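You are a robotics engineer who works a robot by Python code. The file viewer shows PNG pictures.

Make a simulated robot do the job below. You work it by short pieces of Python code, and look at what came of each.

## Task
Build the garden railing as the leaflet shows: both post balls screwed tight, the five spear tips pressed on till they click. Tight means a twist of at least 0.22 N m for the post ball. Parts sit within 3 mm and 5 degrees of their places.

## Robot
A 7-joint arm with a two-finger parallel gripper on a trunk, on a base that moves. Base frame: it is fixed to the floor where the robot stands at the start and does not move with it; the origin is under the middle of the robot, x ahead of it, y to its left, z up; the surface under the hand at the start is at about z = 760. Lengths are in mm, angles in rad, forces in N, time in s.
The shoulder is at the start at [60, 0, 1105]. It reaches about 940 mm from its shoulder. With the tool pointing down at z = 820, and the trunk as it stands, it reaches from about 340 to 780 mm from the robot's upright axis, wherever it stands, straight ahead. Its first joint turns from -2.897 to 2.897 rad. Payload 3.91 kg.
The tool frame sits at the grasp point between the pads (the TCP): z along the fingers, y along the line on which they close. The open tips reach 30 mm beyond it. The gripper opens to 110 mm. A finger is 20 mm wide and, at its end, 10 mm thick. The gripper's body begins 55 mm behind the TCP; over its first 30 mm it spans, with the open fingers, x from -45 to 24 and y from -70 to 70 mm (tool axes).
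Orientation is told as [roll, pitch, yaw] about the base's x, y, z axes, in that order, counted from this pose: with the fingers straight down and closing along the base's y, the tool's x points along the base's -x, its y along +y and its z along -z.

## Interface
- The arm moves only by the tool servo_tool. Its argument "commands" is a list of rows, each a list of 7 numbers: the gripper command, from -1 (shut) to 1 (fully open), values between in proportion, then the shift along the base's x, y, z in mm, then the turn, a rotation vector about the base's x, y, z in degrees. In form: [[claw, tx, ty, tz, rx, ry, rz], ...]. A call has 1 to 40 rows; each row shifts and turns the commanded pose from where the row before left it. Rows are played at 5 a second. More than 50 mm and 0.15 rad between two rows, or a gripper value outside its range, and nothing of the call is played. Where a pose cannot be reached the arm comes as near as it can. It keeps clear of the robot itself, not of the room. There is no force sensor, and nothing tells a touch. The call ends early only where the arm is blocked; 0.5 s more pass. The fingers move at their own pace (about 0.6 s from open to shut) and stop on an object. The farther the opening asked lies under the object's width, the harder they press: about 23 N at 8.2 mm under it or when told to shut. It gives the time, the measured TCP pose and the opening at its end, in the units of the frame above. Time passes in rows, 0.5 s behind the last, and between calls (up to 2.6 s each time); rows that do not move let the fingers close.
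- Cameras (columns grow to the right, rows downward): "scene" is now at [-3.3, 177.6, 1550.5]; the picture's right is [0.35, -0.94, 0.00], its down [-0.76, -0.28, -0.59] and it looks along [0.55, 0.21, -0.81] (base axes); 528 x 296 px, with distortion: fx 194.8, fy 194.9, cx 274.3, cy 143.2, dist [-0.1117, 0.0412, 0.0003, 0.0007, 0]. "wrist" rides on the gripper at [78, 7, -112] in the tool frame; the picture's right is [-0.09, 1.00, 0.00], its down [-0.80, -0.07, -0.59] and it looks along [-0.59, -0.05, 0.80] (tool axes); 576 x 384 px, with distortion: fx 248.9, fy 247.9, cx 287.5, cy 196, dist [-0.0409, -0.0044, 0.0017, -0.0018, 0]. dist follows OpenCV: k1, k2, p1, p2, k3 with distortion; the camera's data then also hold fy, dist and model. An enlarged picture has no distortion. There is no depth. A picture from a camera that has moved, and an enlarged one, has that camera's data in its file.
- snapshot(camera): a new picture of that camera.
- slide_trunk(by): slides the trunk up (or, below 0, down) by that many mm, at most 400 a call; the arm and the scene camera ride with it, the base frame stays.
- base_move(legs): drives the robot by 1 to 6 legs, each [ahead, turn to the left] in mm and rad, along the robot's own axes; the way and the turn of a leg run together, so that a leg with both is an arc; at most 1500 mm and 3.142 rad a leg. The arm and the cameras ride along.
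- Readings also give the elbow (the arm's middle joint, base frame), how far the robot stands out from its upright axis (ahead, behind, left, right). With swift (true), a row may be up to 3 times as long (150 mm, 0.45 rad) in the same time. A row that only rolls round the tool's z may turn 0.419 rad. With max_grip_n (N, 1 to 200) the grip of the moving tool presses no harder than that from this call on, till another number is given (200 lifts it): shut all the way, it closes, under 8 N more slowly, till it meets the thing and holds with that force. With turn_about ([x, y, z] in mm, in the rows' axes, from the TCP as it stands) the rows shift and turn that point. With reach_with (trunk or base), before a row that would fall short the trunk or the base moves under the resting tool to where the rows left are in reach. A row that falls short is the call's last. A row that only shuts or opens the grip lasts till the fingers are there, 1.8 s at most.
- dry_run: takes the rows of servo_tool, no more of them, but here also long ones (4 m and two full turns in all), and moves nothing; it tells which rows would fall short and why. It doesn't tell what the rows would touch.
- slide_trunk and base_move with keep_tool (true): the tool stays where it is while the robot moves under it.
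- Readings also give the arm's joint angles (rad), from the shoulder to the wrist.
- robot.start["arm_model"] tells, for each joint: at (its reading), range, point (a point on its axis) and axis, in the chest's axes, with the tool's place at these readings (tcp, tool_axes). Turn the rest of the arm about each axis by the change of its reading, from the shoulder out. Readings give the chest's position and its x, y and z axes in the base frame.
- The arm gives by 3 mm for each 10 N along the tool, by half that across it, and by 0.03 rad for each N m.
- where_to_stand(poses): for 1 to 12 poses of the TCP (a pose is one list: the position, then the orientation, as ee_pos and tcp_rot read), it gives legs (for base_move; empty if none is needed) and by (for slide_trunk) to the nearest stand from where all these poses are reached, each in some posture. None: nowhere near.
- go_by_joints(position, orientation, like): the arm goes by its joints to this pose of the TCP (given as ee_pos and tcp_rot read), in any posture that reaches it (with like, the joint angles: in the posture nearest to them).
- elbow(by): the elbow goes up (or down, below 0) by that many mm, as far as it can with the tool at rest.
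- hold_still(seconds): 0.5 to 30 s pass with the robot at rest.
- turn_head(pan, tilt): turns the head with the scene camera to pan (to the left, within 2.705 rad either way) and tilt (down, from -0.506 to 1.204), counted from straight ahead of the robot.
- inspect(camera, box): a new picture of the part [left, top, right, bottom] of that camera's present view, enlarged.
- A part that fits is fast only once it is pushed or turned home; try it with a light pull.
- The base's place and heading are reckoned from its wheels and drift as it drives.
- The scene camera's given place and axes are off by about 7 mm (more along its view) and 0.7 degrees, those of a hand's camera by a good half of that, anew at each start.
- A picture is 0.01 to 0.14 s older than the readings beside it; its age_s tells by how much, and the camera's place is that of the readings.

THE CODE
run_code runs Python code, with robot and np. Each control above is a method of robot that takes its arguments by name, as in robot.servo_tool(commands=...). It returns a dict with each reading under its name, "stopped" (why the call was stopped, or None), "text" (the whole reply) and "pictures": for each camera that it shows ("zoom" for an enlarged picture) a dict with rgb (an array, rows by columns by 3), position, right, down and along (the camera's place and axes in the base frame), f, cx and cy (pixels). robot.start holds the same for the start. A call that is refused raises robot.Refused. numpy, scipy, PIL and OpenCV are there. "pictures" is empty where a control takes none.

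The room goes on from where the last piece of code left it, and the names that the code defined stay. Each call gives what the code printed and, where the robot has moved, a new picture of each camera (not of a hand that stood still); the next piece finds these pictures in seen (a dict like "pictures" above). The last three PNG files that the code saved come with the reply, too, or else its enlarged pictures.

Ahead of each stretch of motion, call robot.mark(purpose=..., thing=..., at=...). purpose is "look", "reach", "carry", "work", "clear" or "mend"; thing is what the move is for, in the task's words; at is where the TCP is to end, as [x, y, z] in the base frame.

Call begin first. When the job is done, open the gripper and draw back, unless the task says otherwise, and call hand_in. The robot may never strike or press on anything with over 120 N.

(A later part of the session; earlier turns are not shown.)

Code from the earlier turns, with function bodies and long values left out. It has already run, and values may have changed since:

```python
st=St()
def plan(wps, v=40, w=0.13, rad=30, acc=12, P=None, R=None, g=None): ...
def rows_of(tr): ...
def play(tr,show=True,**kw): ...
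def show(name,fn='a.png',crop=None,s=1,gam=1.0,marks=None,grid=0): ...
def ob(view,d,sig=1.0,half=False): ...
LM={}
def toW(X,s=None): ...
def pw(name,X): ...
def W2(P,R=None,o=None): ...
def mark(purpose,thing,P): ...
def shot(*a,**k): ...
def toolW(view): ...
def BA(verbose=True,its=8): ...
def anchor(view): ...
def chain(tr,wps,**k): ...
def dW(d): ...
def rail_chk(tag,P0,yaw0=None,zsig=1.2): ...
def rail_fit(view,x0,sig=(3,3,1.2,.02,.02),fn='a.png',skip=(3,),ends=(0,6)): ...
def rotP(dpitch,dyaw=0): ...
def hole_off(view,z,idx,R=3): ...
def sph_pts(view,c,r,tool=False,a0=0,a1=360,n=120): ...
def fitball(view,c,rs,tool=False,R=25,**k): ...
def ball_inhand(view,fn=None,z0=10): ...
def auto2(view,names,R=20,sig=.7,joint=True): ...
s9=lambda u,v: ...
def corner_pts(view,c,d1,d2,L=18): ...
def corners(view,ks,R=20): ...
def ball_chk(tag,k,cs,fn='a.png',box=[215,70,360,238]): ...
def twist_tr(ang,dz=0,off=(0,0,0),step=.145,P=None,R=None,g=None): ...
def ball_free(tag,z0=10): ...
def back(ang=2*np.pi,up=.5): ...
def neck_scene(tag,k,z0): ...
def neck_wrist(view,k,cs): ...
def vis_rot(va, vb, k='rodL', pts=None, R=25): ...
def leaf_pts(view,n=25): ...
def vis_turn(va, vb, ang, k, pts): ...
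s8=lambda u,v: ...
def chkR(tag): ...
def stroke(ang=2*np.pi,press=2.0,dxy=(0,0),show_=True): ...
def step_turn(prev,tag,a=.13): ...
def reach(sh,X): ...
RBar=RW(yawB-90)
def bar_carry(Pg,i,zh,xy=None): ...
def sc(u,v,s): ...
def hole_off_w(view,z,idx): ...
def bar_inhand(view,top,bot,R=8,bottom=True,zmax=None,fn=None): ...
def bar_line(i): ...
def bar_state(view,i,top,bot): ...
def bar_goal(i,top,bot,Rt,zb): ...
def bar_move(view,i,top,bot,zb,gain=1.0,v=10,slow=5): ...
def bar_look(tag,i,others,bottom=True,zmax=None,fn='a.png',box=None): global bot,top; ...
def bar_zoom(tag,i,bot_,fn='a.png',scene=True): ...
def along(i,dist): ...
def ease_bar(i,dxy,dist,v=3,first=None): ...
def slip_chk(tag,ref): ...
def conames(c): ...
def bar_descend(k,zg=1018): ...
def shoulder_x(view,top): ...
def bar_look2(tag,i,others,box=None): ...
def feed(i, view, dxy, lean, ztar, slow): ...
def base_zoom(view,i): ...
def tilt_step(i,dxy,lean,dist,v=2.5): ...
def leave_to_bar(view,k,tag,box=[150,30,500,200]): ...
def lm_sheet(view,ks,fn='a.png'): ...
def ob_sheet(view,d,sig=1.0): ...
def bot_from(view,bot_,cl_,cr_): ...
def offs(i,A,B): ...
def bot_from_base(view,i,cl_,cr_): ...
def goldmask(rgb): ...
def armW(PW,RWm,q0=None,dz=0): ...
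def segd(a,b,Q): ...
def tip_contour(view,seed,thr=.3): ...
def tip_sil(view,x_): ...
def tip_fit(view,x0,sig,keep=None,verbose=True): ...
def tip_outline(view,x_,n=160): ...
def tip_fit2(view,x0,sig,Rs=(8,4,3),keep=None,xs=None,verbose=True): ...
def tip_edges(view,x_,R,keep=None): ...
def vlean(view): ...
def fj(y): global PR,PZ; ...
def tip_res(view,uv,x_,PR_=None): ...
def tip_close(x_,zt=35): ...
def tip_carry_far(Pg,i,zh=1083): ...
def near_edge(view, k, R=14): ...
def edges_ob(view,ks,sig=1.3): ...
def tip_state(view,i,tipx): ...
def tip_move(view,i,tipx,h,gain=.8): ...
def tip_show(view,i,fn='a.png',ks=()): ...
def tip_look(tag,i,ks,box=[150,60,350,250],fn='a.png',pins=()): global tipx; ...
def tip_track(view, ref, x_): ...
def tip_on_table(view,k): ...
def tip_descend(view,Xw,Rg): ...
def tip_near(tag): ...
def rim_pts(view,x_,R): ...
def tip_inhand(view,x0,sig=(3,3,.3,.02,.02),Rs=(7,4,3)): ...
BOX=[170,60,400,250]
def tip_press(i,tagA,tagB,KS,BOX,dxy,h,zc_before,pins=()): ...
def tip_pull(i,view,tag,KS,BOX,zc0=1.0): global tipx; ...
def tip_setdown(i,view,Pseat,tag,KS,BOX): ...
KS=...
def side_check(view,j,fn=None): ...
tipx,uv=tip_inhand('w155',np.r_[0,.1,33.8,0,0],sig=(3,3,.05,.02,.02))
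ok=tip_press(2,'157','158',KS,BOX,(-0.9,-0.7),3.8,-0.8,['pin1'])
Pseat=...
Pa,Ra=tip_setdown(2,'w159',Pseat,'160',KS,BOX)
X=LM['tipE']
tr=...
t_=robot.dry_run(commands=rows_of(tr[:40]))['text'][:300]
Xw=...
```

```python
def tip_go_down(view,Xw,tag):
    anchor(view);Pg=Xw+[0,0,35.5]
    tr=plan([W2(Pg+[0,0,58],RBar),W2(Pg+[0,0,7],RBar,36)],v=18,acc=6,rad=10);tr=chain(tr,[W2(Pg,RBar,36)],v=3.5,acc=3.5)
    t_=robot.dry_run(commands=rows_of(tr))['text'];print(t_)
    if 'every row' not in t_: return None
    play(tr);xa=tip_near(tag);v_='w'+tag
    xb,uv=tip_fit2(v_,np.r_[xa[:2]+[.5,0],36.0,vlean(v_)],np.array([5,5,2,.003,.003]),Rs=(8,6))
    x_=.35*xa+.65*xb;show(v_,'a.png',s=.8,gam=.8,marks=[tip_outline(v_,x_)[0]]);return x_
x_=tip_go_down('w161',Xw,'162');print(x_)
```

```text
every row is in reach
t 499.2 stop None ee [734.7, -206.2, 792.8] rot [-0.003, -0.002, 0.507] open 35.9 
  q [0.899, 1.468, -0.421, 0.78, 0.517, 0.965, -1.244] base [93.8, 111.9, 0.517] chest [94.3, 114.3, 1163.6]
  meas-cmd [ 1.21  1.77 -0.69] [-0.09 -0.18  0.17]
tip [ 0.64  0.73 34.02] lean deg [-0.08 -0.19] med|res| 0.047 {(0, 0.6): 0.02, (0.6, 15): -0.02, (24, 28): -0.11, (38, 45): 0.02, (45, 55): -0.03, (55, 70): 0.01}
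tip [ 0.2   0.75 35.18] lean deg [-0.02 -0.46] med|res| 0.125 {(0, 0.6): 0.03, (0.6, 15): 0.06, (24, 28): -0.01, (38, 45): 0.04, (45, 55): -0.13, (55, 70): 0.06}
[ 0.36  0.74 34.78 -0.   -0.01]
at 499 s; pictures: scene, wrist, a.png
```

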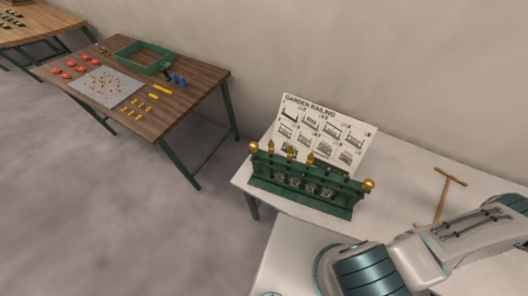

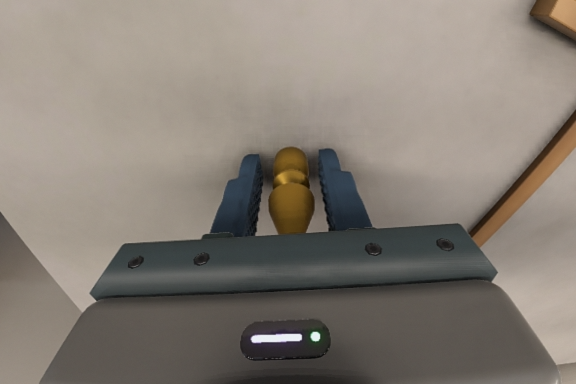

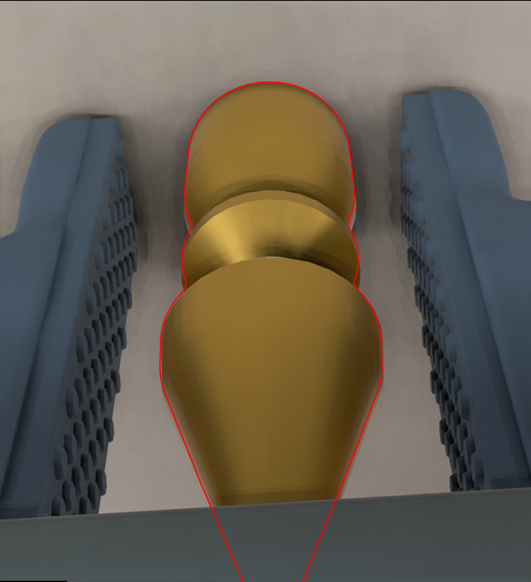

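```python
r=tip_close(np.r_[0.3,0.6,34,0,0],34)
shot('w163','wrist',[235,130,345,250],sc=6)
tipx,uv=tip_inhand('w163',np.r_[0,0,33.8,vlean('w163')],sig=(3,3,.3,.006,.02))
Pg=toW(st.P);Q=LM['pin1']
mark('carry','spear tip',[Q[0],Q[1],1040])
tr=plan([W2(Pg+[0,0,50]),W2(Pg+[-15,40,130]),W2([515,-30,1100]),W2([Q[0]+15,Q[1]-60,1108]),W2([Q[0],Q[1],1094])],rad=30,acc=10)
tr=chain(tr,[W2([Q[0],Q[1],1084])],v=3.4,acc=3.4)
print(len(tr),np.array([toW(a[0]) for a in tr]).round(0).tolist())
t_=robot.dry_run(commands=rows_of(tr[:40]))['text'][:300];print(t_)
if 'every row' in t_ and 20<st.r['opening']<24.5:
    play(tr);KS=['T2','T1','T0','H1','H0']
    shot('w164','wrist',[160,60,440,250],sc=6);edges_ob('w164',KS);BA(False,4)
    tipx,uv=tip_inhand('w164',tipx,sig=(3,3,.05,.02,.02));tip_state('w164',1,tipx)
    LM['pin0']=np.r_[LM['T0'][:2]+[0,-.5],LM['pin2'][2]]
    tip_show('w164',1,'c.png',['pin1','pin0']);lm_sheet('w164',['pin1','pin0'])
```

```text
t 501.0 stop None ee [733.6, -205.4, 793.7] rot [-0.005, -0.002, 0.507] open 22.3 
  q [0.897, 1.461, -0.419, 0.792, 0.517, 0.96, -1.248] base [93.8, 111.9, 0.517] chest [94.3, 114.3, 1163.5]
  meas-cmd [0.54 2.26 0.21] [-0.2  -0.24  0.17]
tip in hand [ 0.72  0.38 33.88] lean [ 0.11 -0.36] med 0.029 49
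27 [[609.0, -457.0, 803.0], [609.0, -456.0, 823.0], [607.0, -451.0, 852.0], [601.0, -435.0, 888.0], [594.0, -414.0, 919.0], [587.0, -382.0, 940.0], [579.0, -346.0, 956.0], [572.0, -310.0, 972.0], [565.0, -275.0, 988.0], [558.0, -239.0, 1005.0], [550.0, -203.0, 1021.0], [543.0, -167.0, 1037.0], [536.0, -131.0, 1054.0], [528.0, -96.0, 1070.0], [521.0, -60.0, 1086.0], [514.0, -23.0, 1098.0], [506.0, 16.0, 1102.0], [498.0, 55.0, 1103.0], [490.0, 94.0, 1105.0], [483.0, 133.0, 1107.0], [475.0, 172.0, 1105.0], [468.0, 201.0, 1101.0], [463.0, 220.0, 1096.0], [461.0, 229.0, 1094.0], [461.0, 229.0, 1091.0], [461.0, 229.0, 1087.0], [461.0, 229.0, 1084.0]]
every row is in reach
t 506.8 stop None ee [349.4, 380.4, 1084.2] rot [-0.005, -0.002, 0.507] open 22.2 
  q [-0.555, 0.073, -0.213, 2.398, 0.016, 0.672, 0.34] base [93.8, 111.9, 0.517] chest [93.8, 114.3, 1163.1]
  meas-cmd [1.45 1.11 0.2 ] [-0.2  -0.24  0.17]
  T2 [ 3.7 -4.4] 9.9  T1 [ 3.1 -4.9] 9.0  T0 [ 5.8 -7.6] 8.9  H1 [ 2.6 -3.1] 5.4  H0 [ 3.9 -3. ] 2.8
tip in hand [ 0.7   0.39 33.88] lean [ 0.01 -0.39] med 0.033 48
socket z above pin top 28.0 off pin [0.26 0.18] off hole line [ 0.95 -0.34] lean [ 0.19 -0.32] z-cmd -1.3
pin1 [768 505]
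pin0 [215 545]
at 507 s; pictures: scene, wrist, c.png, a.png
```

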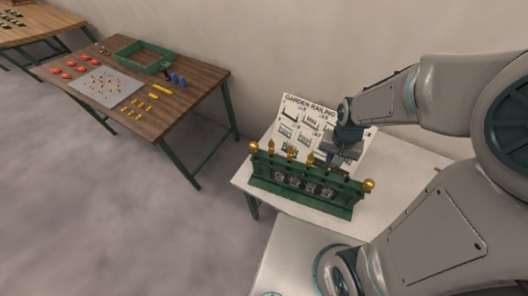

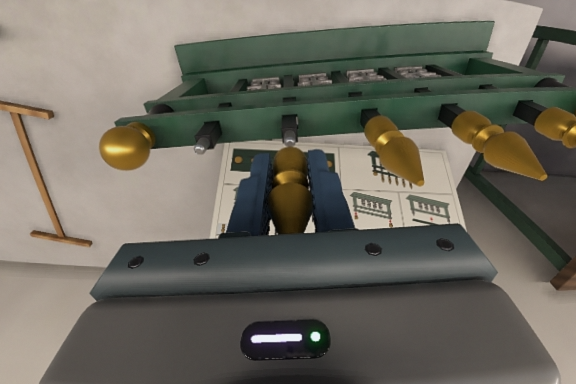

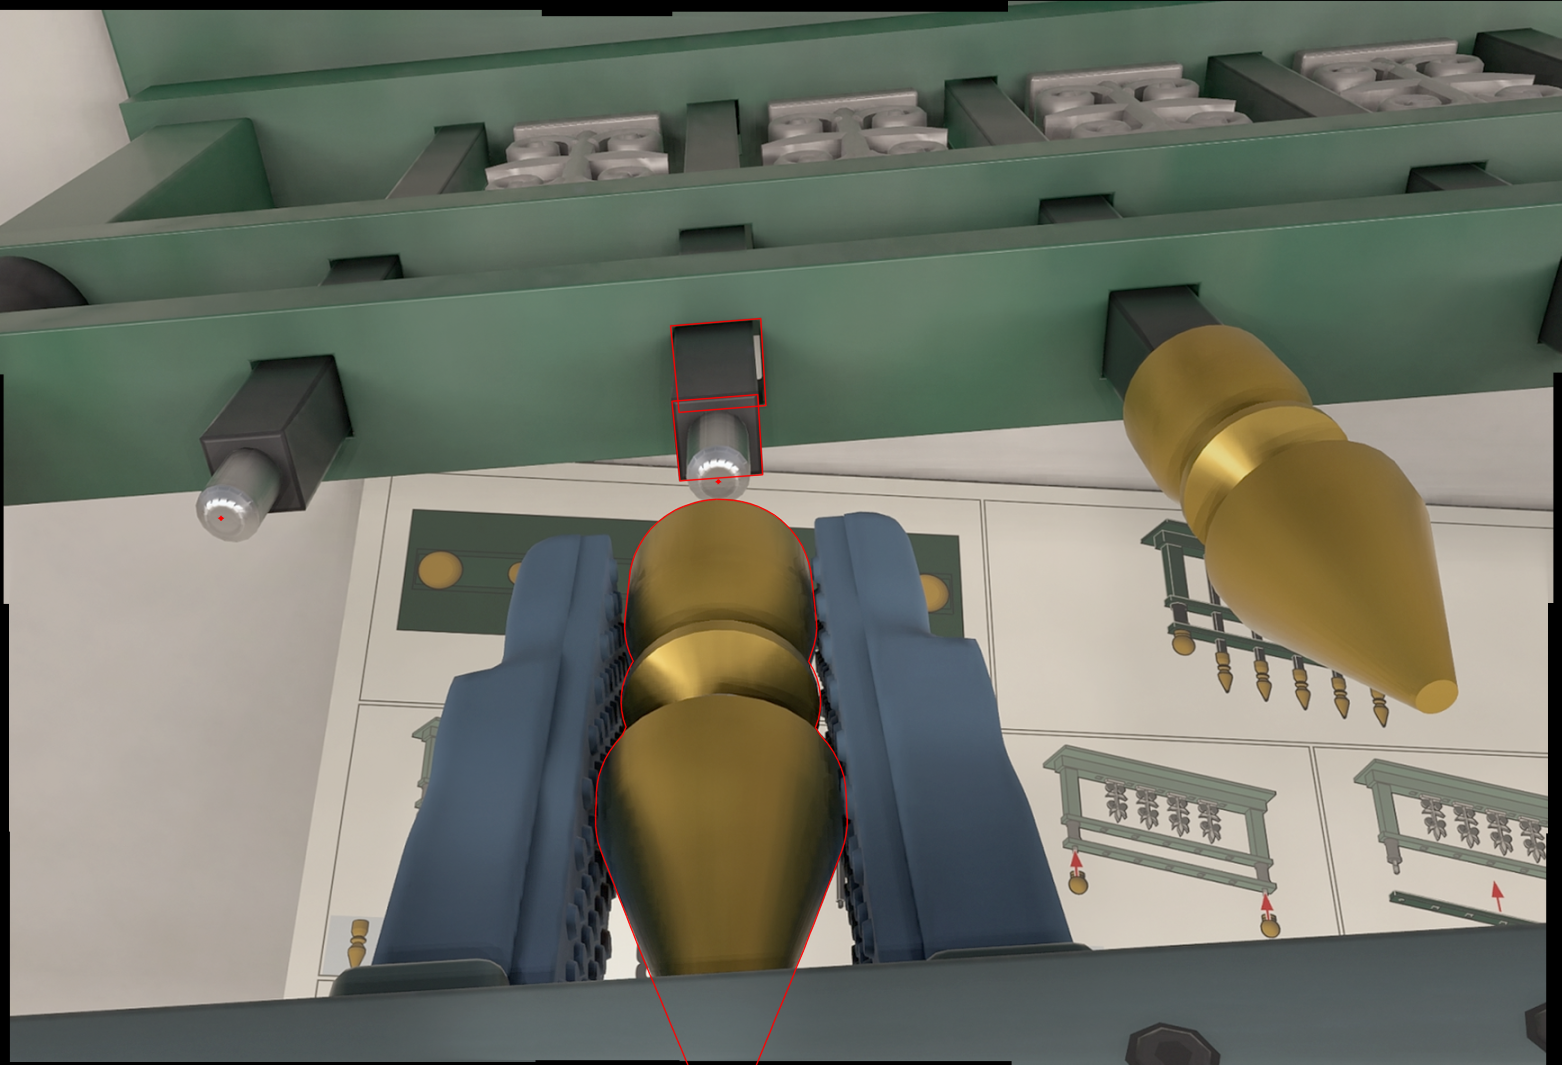

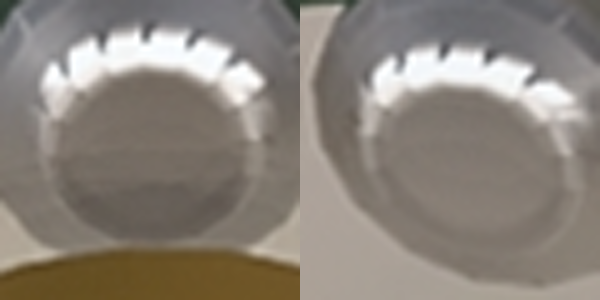

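```python
ob_sheet('w164',{'pin1':(151,154),'pin0':(170,170)},1.0)
BA(False,4);print({k:(LM[k]-np.r_[LM['T'+k[-1]][:2],0]).round(2) for k in LM if k.startswith('pin')})
side_check('w164',2)
play(tip_move('w164',1,tipx,4))
o_=tip_look('165',1,KS,box=BOX,pins=['pin0'])
```

```text
{'pin4': array([   0.68,   -0.69, 1020.8 ]), 'pin3': array([   0.45,   -0.66, 1020.82]), 'pin2': array([   0.26,   -0.3 , 1020.83]), 'pin1': array([   0.3 ,   -0.22, 1020.82]), 'pin0': array([   0.42,   -0.13, 1020.82])}
tip [ 1.29 70.15 75.97] lean deg [ 0.28 -0.05] med|res| 0.042 {(0, 0.6): 0.02, (0.6, 15): -0.07, (24, 28): -0.05, (38, 45): 0.03, (45, 55): 0.06, (55, 70): -0.01, (70, 77): 0.0}
tip on bar 2: socket z above pin top -14.4 off pin [-0.25 -0.21] off hole line [ 0.45 -0.8 ] lean [-0.13 -0.02] z-cmd -1.3
socket z above pin top 28.0 off pin [0.2  0.16] off hole line [ 0.94 -0.35] lean [ 0.19 -0.33] z-cmd -1.3
t 508.1 stop None ee [348.1, 381.4, 1059.4] rot [-0.005, -0.004, 0.507] open 22.2 
  q [-0.546, 0.131, -0.208, 2.424, 0.038, 0.588, 0.321] base [93.8, 111.9, 0.517] chest [93.8, 114.3, 1163.1]
  meas-cmd [ 0.46  2.24 -0.59] [-0.14 -0.34  0.17]
  T2 [9.7 3.5] 10.8  T1 [6.3 4.1] 8.8  T0 [5.9 3.2] 9.5  H1 [4.7 0.2] 5.5  H0 [5.4 0.7] 3.1
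tip in hand [ 0.74  0.4  33.88] lean [-0.06 -0.34] med 0.028 48
socket z above pin top 4.5 off pin [-0.45  0.32] off hole line [ 0.27 -0.18] lean [ 0.24 -0.33] z-cmd -0.8
at 508 s; pictures: scene, wrist, a.png
```

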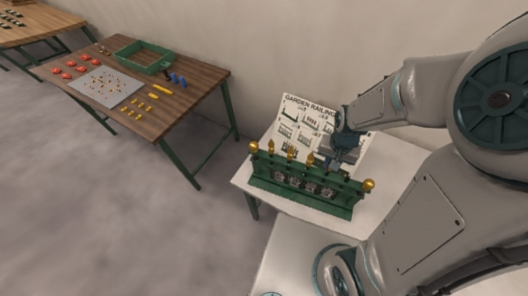

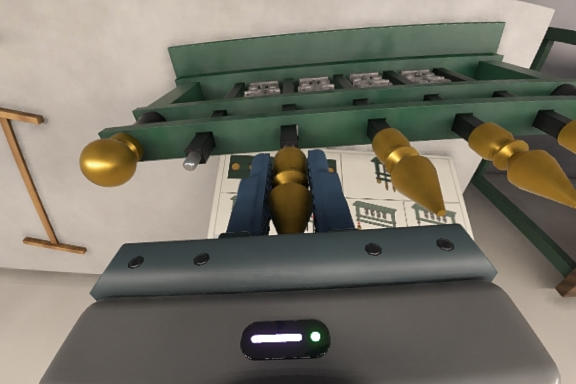

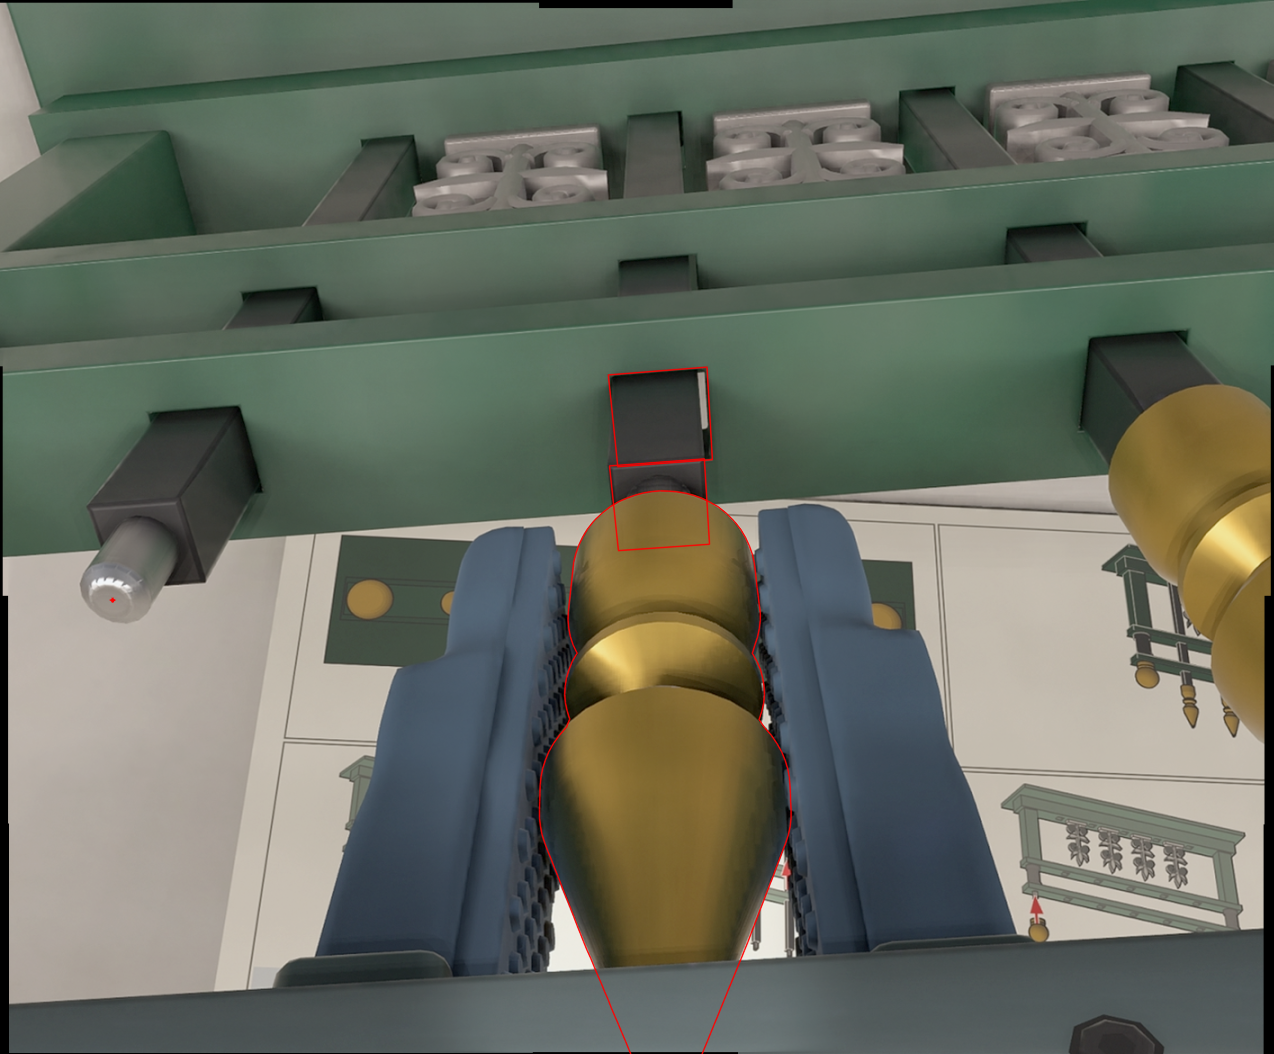

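```python
ok=tip_press(1,'166','167',KS,BOX,(0.1,-0.1),4.5,-0.8,['pin0'])
if ok:
    tip_show('w167',1,'c.png',['pin0'])
    o_,Pseat=tip_pull(1,'w167','168',KS,BOX,zc0=-1.5)
```

```text
t 509.9 stop None ee [348.5, 381.1, 1049.5] rot [-0.005, -0.002, 0.507] open 22.2 
  q [-0.541, 0.159, -0.202, 2.431, 0.051, 0.555, 0.309] base [93.8, 111.9, 0.517] chest [93.7, 114.2, 1163.1]
  meas-cmd [0.67 2.01 0.01] [-0.2  -0.24  0.17]
  T2 [ 4.6 -5.9] 11.5  T1 [ 2.6 -6.1] 9.5  T0 [ 3.6 -7.5] 9.1  H1 [ 1.8 -3.2] 5.4  H0 [ 2.8 -3.1] 3.3
tip in hand [ 0.89  0.36 33.88] lean [-0.26 -0.3 ] med 0.023 49
socket z above pin top -5.8 off pin [0.07 0.69] off hole line [0.79 0.2 ] lean [ 0.39 -0.22] z-cmd -0.6
t 511.5 stop None ee [349.4, 381.8, 1038.1] rot [-0.003, -0.008, 0.508] open 22.5 
  q [-0.585, 0.194, -0.253, 2.44, 0.089, 0.511, 0.271] base [93.8, 111.9, 0.517] chest [92.7, 114.5, 1162.6]
  meas-cmd [1.5  3.03 6.75] [ 0.07 -0.48  0.23]
  T2 [4.1 6.6] 10.9  T1 [2.9 6.3] 9.0  T0 [4.8 5.1] 9.8  H1 [2.6 2.7] 5.9  H0 [3.8 2.7] 3.4
tip in hand [ 0.55 -0.06 33.88] lean [-1.37 -0.08] med 0.022 42
socket z above pin top -16.2 off pin [0.82 0.46] off hole line [ 1.53 -0.02] lean [ 1.25 -0.03] z-cmd 7.2
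tip in hand [ 1.46  0.01 31.66] lean [0.01 0.18] med 0.019 46
socket z above pin top -14.0 off pin [-0.11  0.41] off hole line [ 0.6  -0.07] lean [-0.16  0.03] z-cmd 7.2
t 512.8 stop None ee [349.2, 381.5, 1049.6] rot [-0.007, -0.004, 0.507] open 22.2 
  q [-0.592, 0.162, -0.258, 2.431, 0.068, 0.553, 0.29] base [93.8, 111.9, 0.517] chest [92.9, 113.2, 1163.2]
  meas-cmd [ 1.41  2.71 -1.4 ] [-0.24 -0.39  0.17]
  T2 [6.3 6. ] 10.6  T1 [2.6 6.4] 9.6  T0 [2.1 5.9] 9.6  H1 [3.3 3.9] 5.0  H0 [3.9 4.5] 3.1
tip in hand [ 1.3   0.03 31.66] lean [-0.7   0.14] med 0.021 45
socket z above pin top -4.1 off pin [ 0.02 -0.18] off hole line [ 0.73 -0.65] lean [0.8  0.25] z-cmd -2.7
at 513 s; pictures: scene, wrist, b.png, c.png, a.png
```

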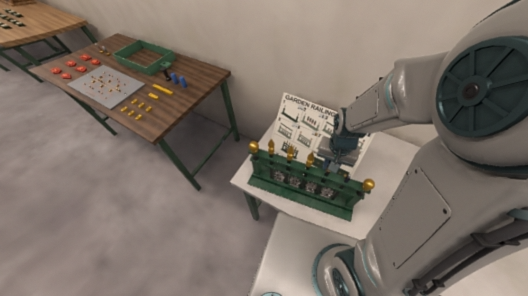

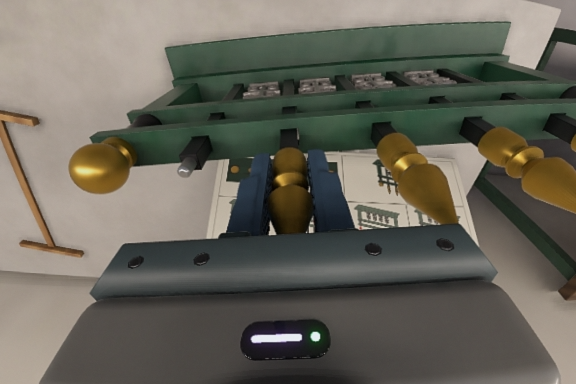

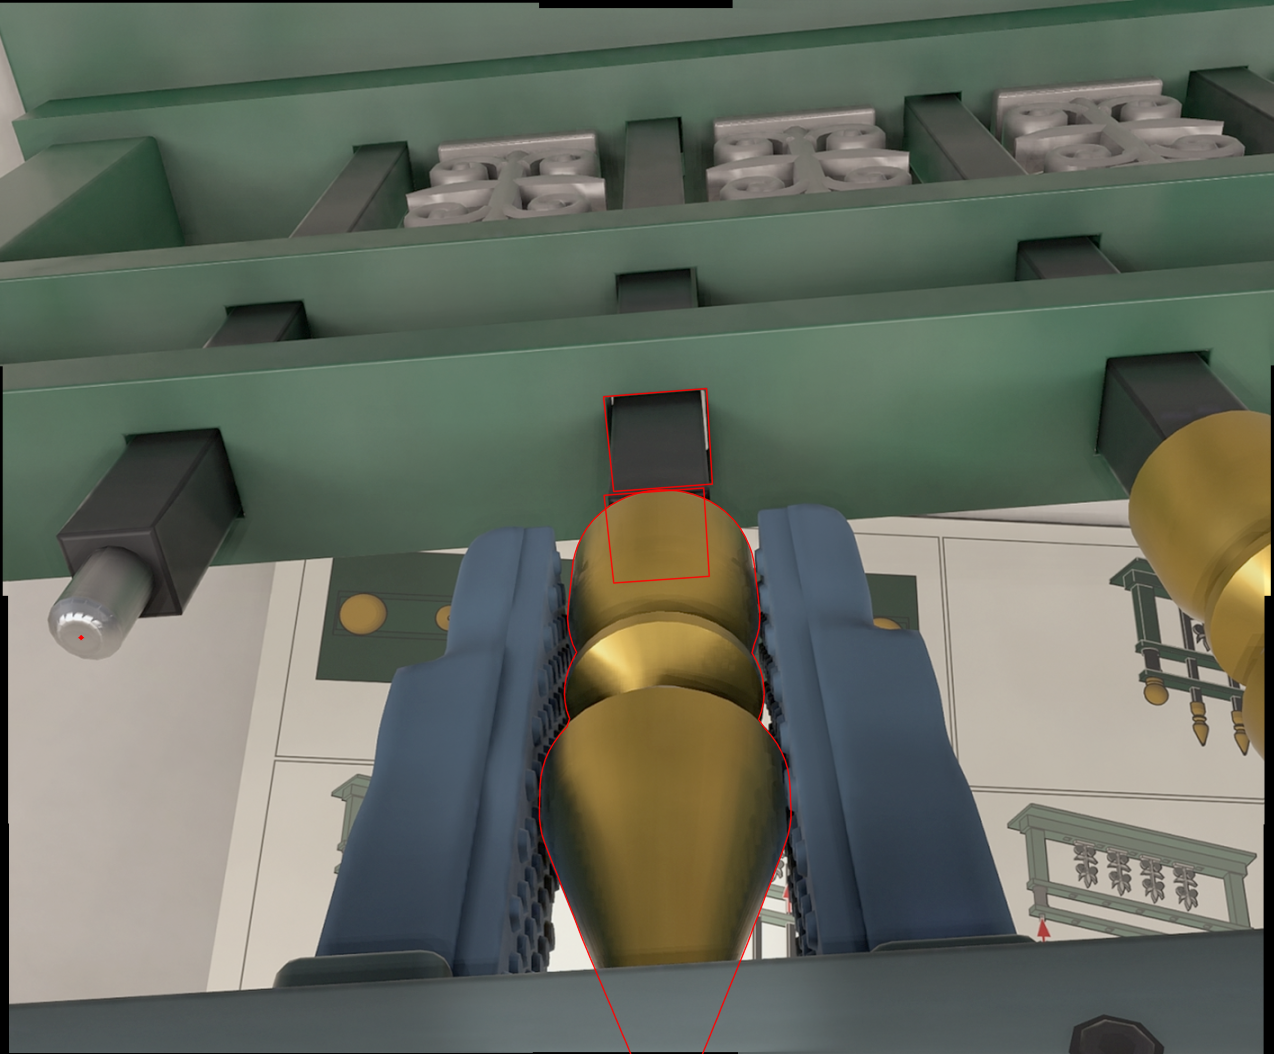

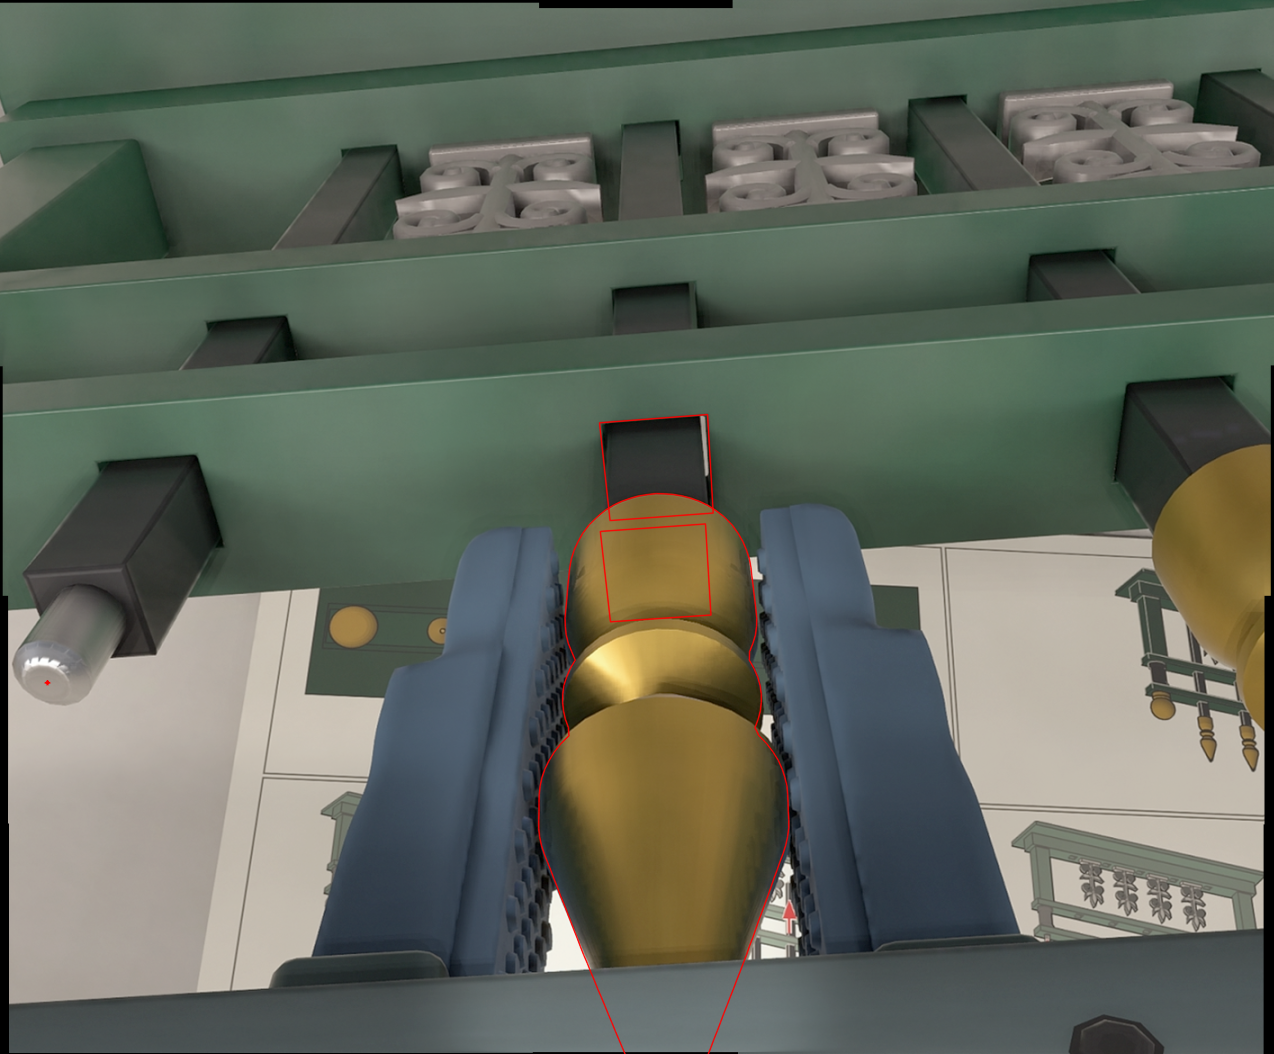

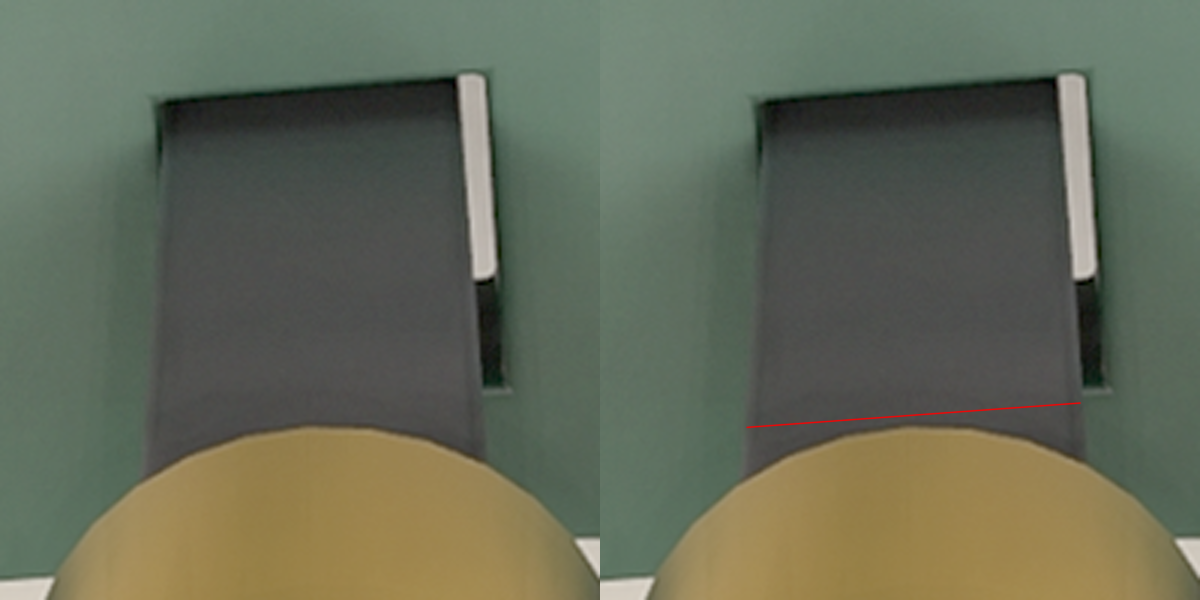

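```python
Pa,Ra=tip_setdown(1,'w168',Pseat,'169',KS,BOX);X=LM['tipD']
mark('reach','spear tip',[X[0],X[1],794])
tr=plan([W2(Pa+[0,0,75]),W2(Pa+[15,-40,98],RBar,44),W2([480,0,1115]),W2([X[0]+20,X[1]+40,960]),W2([X[0],X[1],905]),W2([X[0],X[1],882],RBar,44)],rad=30,acc=12)
print(len(tr),np.array([toW(a[0]) for a in tr]).round(0).tolist())
tr_all=chain(tr,[W2([X[0],X[1],794])],v=20)
t_=robot.dry_run(commands=rows_of(tr_all[:40]))['text'][:300];print(t_)
if 'every row' in t_:
    play(tr);shot('w170','wrist',[220,50,370,210],sc=5);show('w170','a.png',marks=[pw('w170',X)]);Xw,x_,uv=tip_on_table('w170','tipD')
```

```text
T2 [3.2 7.3] 11.5  T1 [1.8 8.1] 9.5  T0 [2.8 8.3] 9.1  H1 [0.8 5.5] 4.7  H0 [1.7 6.1] 3.5
tip in hand [ 2.18 -0.5  31.93] lean [0.07 0.06] med 0.03 48
socket z above pin top -13.5 off pin [-0.83 -0.35] off hole line [-0.12 -0.82] lean [-0.05  0.09] z-cmd -1.5
20 [[462.0, 230.0, 1051.0], [462.0, 230.0, 1074.0], [464.0, 225.0, 1105.0], [471.0, 203.0, 1128.0], [477.0, 168.0, 1134.0], [478.0, 130.0, 1130.0], [478.0, 92.0, 1126.0], [479.0, 54.0, 1121.0], [479.0, 16.0, 1116.0], [475.0, -17.0, 1102.0], [466.0, -47.0, 1080.0], [457.0, -77.0, 1057.0], [448.0, -106.0, 1035.0], [439.0, -136.0, 1012.0], [430.0, -166.0, 990.0], [421.0, -195.0, 967.0], [411.0, -219.0, 940.0], [402.0, -237.0, 913.0], [398.0, -245.0, 893.0], [398.0, -245.0, 882.0]]
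every row is in reach
t 518.9 stop None ee [460.3, -87.5, 884.6] rot [0.005, -0.001, 0.508] open 44.6 
  q [0.901, 0.747, -0.284, 2.206, 0.745, 0.286, -1.829] base [93.8, 111.9, 0.517] chest [93.0, 113.2, 1163.1]
  meas-cmd [ 0.6  -1.81  2.6 ] [0.28 0.09 0.25]
tip [ -0.86   1.82 126.39] lean deg [-0.18  0.22] med|res| 0.068 {(0, 0.6): 0.01, (0.6, 15): -0.1, (24, 28): -0.08, (38, 45): -0.02, (45, 55): 0.02, (55, 70): -0.08, (70, 77): -0.04}
table frame [ 397.51 -245.41  758.11] hand [ 397.1 -247.8  884.5]
at 519 s; pictures: scene, wrist, b.png, a.png
```

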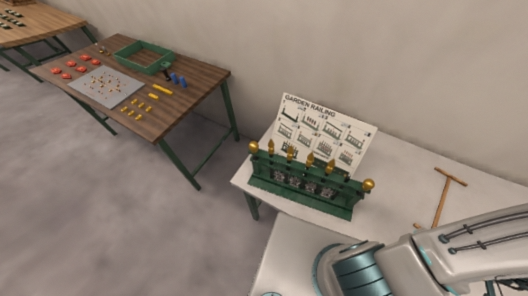

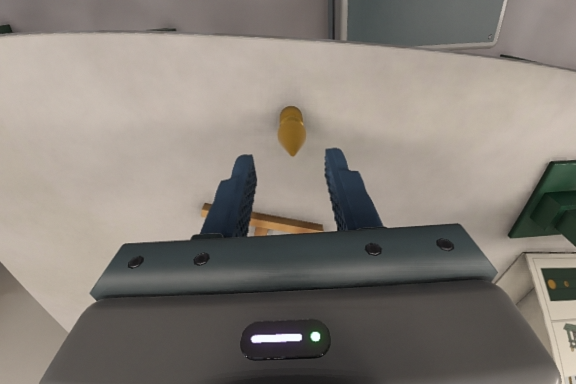

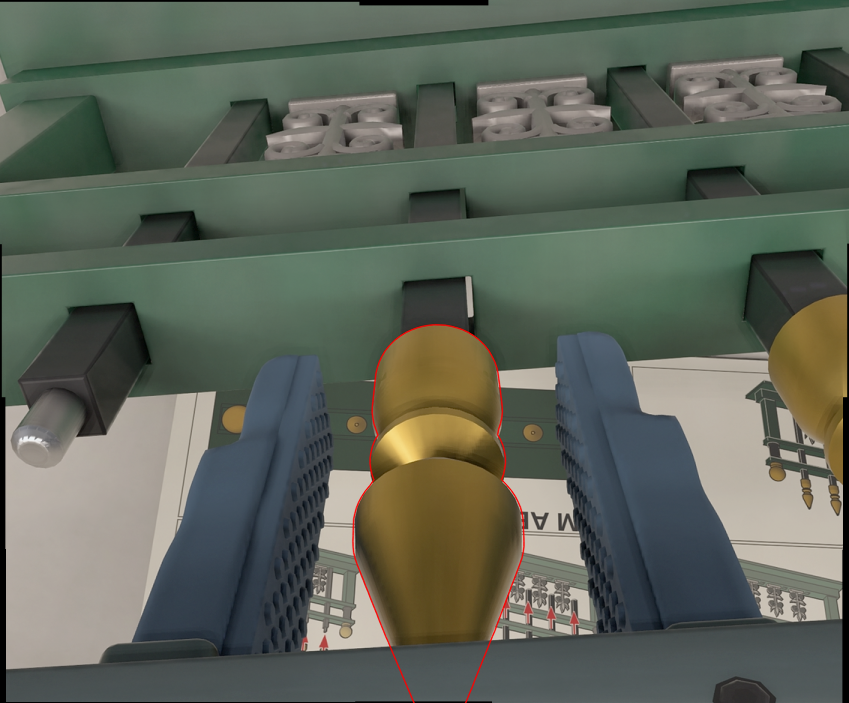

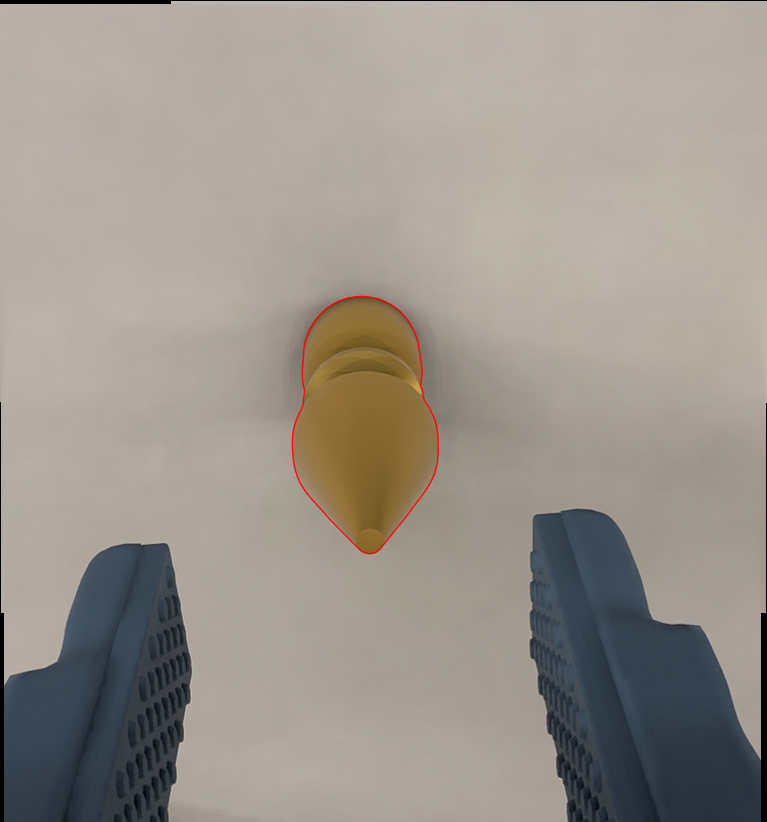

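```python
x_=tip_go_down('w170',Xw,'171');print(x_)
```

```text
every row is in reach
t 521.2 stop None ee [460.8, -82.5, 790.0] rot [-0.001, 0.0, 0.499] open 36.6 
  q [1.098, 0.977, -0.047, 2.128, 0.785, 0.052, -1.894] base [93.8, 111.9, 0.517] chest [93.0, 113.2, 1163.0]
  meas-cmd [ 1.46  3.3  -3.61] [-0.05 -0.03 -0.26]
tip [ 0.68 -2.06 33.01] lean deg [0.09 0.07] med|res| 0.049 {(0, 0.6): 0.01, (0.6, 15): -0.03, (24, 28): -0.07, (38, 45): 0.03, (45, 55): -0.03, (55, 70): 0.05}
tip [ 1.47 -1.91 35.23] lean deg [ 0.01 -0.29] med|res| 0.134 {(0, 0.6): 0.05, (0.6, 15): -0.11, (24, 28): -0.09, (38, 45): -0.12, (45, 55): -0.07, (55, 70): 0.02}
[ 1.19 -1.96 34.45  0.   -0.  ]
at 521 s; pictures: scene, wrist, a.png
```

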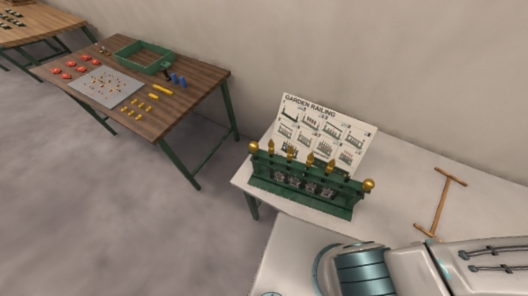

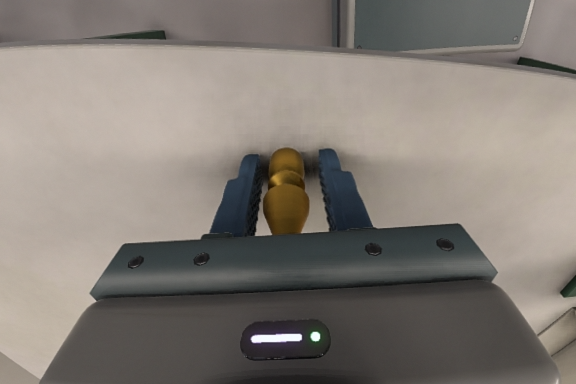

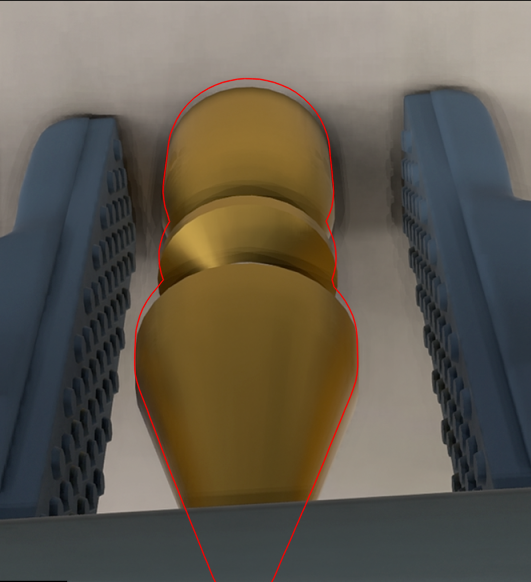

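```python
r=tip_close(np.r_[0.68,-2.06,33.0,0,0],34)
shot('w172','wrist',[235,130,345,250],sc=6)
tipx,uv=tip_inhand('w172',np.r_[0,0,33.7,vlean('w172')],sig=(3,3,.4,.006,.02))
Pg=toW(st.P);Q=LM['pin0']
mark('carry','spear tip',[Q[0],Q[1],1040])
tr=plan([W2(Pg+[0,0,55]),W2(Pg+[15,30,150]),W2([478,-10,1098]),W2([Q[0]+8,Q[1]-50,1106]),W2([Q[0],Q[1],1094])],rad=30,acc=9)
tr=chain(tr,[W2([Q[0],Q[1],1084])],v=3.4,acc=3.4)
print(len(tr),np.array([toW(a[0]) for a in tr]).round(0).tolist())
t_=robot.dry_run(commands=rows_of(tr[:40]))['text'][:300];print(t_)
if 'every row' in t_ and 20<st.r['opening']<24.5:
    play(tr);KS=['T1','T0','H1','H0']
    shot('w173','wrist',[200,60,440,250],sc=6);edges_ob('w173',KS);BA(False,4)
    tipx,uv=tip_inhand('w173',tipx,sig=(3,3,.05,.02,.02));tip_state('w173',0,tipx)
    tip_show('w173',0,'c.png',['pin0']);lm_sheet('w173',['pin0'])
```

```text
t 522.6 stop None ee [459.9, -82.9, 792.3] rot [0.002, 0.002, 0.504] open 21.4 
  q [1.094, 0.977, -0.054, 2.122, 0.784, 0.063, -1.892] base [93.8, 111.9, 0.517] chest [93.0, 113.2, 1163.0]
  meas-cmd [ 0.21  4.59 -2.11] [0.05 0.16 0.02]
tip in hand [ 1.15  0.09 32.94] lean [-0.08  0.  ] med 0.028 48
22 [[397.0, -247.0, 803.0], [397.0, -247.0, 820.0], [398.0, -245.0, 846.0], [402.0, -238.0, 879.0], [408.0, -226.0, 915.0], [414.0, -209.0, 947.0], [423.0, -182.0, 971.0], [433.0, -152.0, 993.0], [442.0, -122.0, 1015.0], [452.0, -92.0, 1037.0], [461.0, -63.0, 1059.0], [471.0, -33.0, 1081.0], [477.0, 0.0, 1096.0], [478.0, 37.0, 1101.0], [478.0, 75.0, 1104.0], [477.0, 110.0, 1103.0], [474.0, 135.0, 1100.0], [472.0, 151.0, 1096.0], [471.0, 160.0, 1094.0], [471.0, 160.0, 1091.0], [471.0, 160.0, 1087.0], [471.0, 160.0, 1084.0]]
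every row is in reach
t 527.3 stop None ee [383.2, 322.5, 1080.7] rot [-0.002, -0.001, 0.502] open 21.4 
  q [-0.567, 0.042, -0.443, 2.445, 0.024, 0.658, 0.122] base [93.8, 111.9, 0.517] chest [94.1, 113.7, 1162.2]
  meas-cmd [ 1.25  4.16 -3.3 ] [-0.07 -0.11 -0.09]
  T1 [9.1 3.4] 7.5  T0 [6.2 3.4] 8.8  H1 [8.7 0.1] 3.0  H0 [8.7 0.9] 2.7
tip in hand [ 1.15  0.13 32.94] lean [-0.18 -0.02] med 0.032 48
socket z above pin top 28.1 off pin [-0.92  2.59] off hole line [-0.03  2.13] lean [0.44 0.11] z-cmd -2.2
pin0 [496 513]
at 527 s; pictures: scene, wrist, c.png, a.png
```

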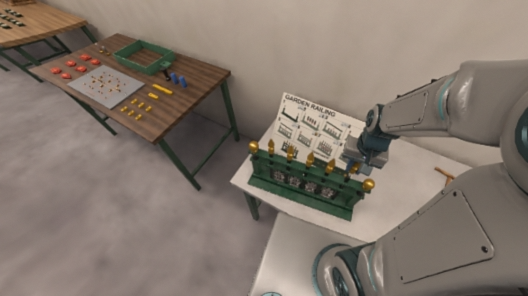

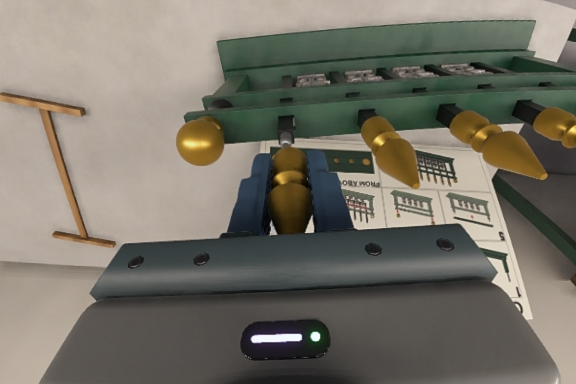

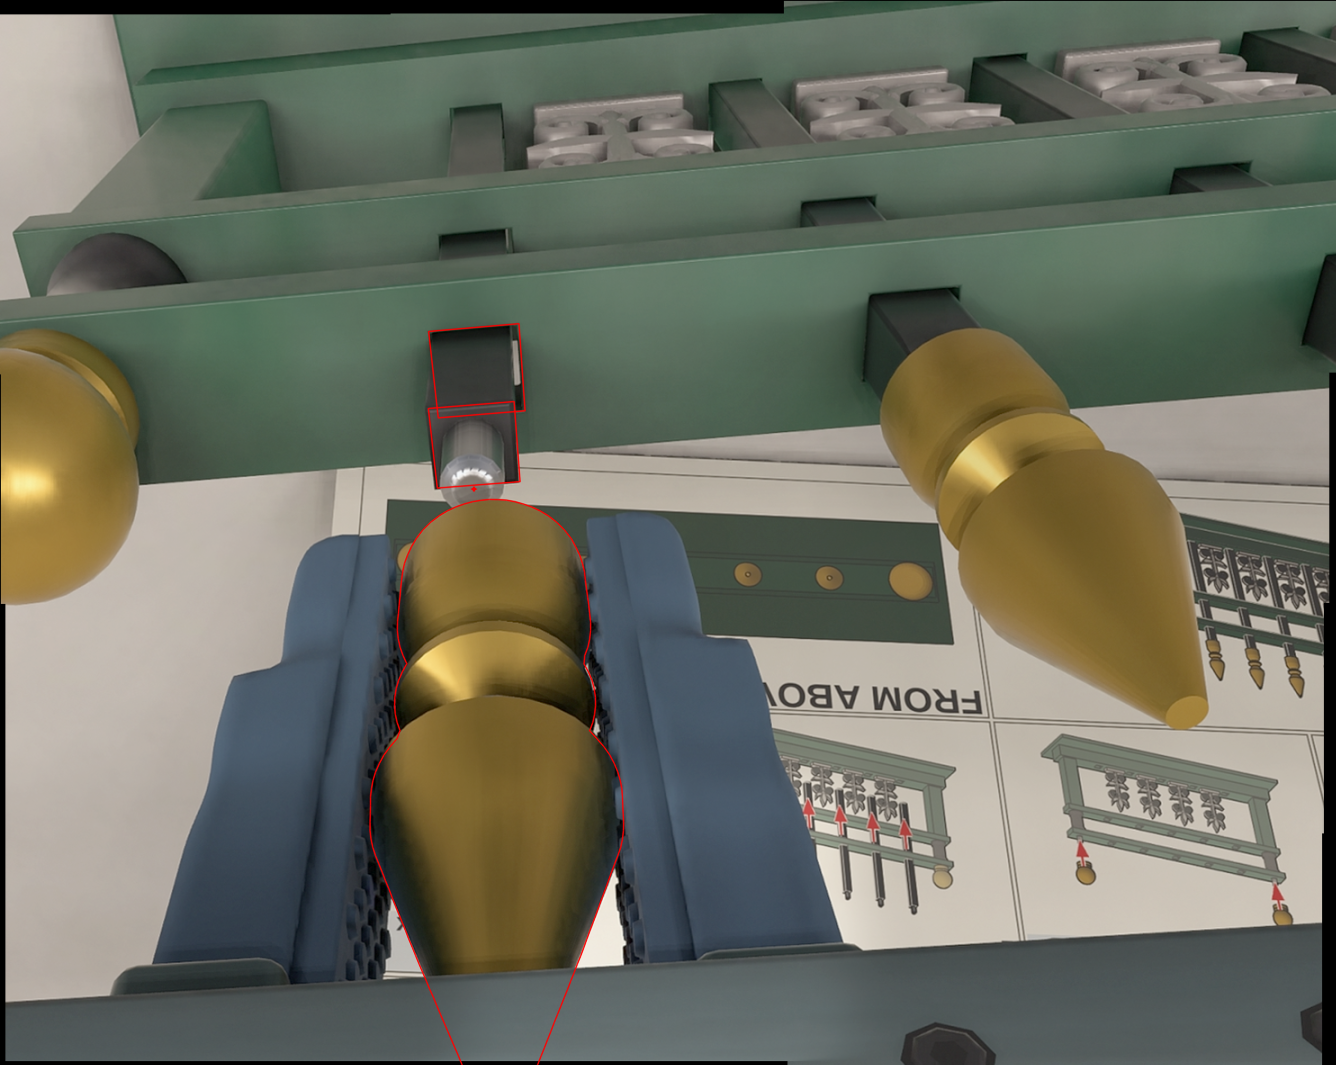

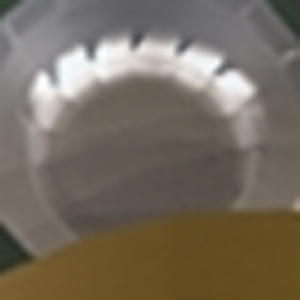

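```python
ob_sheet('w173',{'pin0':(143,160)},1.0)
BA(False,4);print({k:(LM[k]-np.r_[LM['T'+k[-1]][:2],0]).round(2) for k in LM if k.startswith('pin')})
side_check('w173',1)
play(tip_move('w173',0,tipx,4));BOX=[230,60,400,250]
o_=tip_look('174',0,KS,box=BOX)
```

```text
{'pin4': array([   0.71,   -0.67, 1020.74]), 'pin3': array([   0.48,   -0.66, 1020.76]), 'pin2': array([   0.3 ,   -0.32, 1020.77]), 'pin1': array([   0.34,   -0.2 , 1020.76]), 'pin0': array([   0.62,   -0.29, 1020.75])}
tip [ 1.75 67.   74.14] lean deg [-0.31  0.02] med|res| 0.04 {(0, 0.6): 0.02, (0.6, 15): -0.06, (24, 28): -0.08, (38, 45): 0.01, (45, 55): 0.09, (55, 70): -0.02, (70, 77): -0.02}
tip on bar 1: socket z above pin top -13.6 off pin [-0.67 -0.75] off hole line [ 0.09 -1.24] lean [0.56 0.18] z-cmd -2.4
socket z above pin top 27.9 off pin [-1.06  2.8 ] off hole line [-0.02  2.21] lean [0.44 0.12] z-cmd -2.4
t 528.8 stop None ee [382.2, 318.6, 1058.7] rot [-0.002, 0.001, 0.502] open 21.4 
  q [-0.546, 0.105, -0.442, 2.473, 0.077, 0.578, 0.059] base [93.8, 111.9, 0.517] chest [94.0, 113.7, 1162.2]
  meas-cmd [-1.06  2.   -1.37] [-0.13 -0.01 -0.09]
  T1 [ 0.5 -4.8] 7.8  T0 [-2. -5.] 9.0  H1 [ 3.8 -3.5] 2.7  H0 [-0.9 -2.8] 3.1
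tip in hand [ 1.17  0.14 32.94] lean [-0.25 -0.04] med 0.034 47
socket z above pin top 4.2 off pin [-0.95 -0.32] off hole line [ 0.1 -0.9] lean [0.56 0.03] z-cmd -2.2
at 529 s; pictures: scene, wrist, a.png
```

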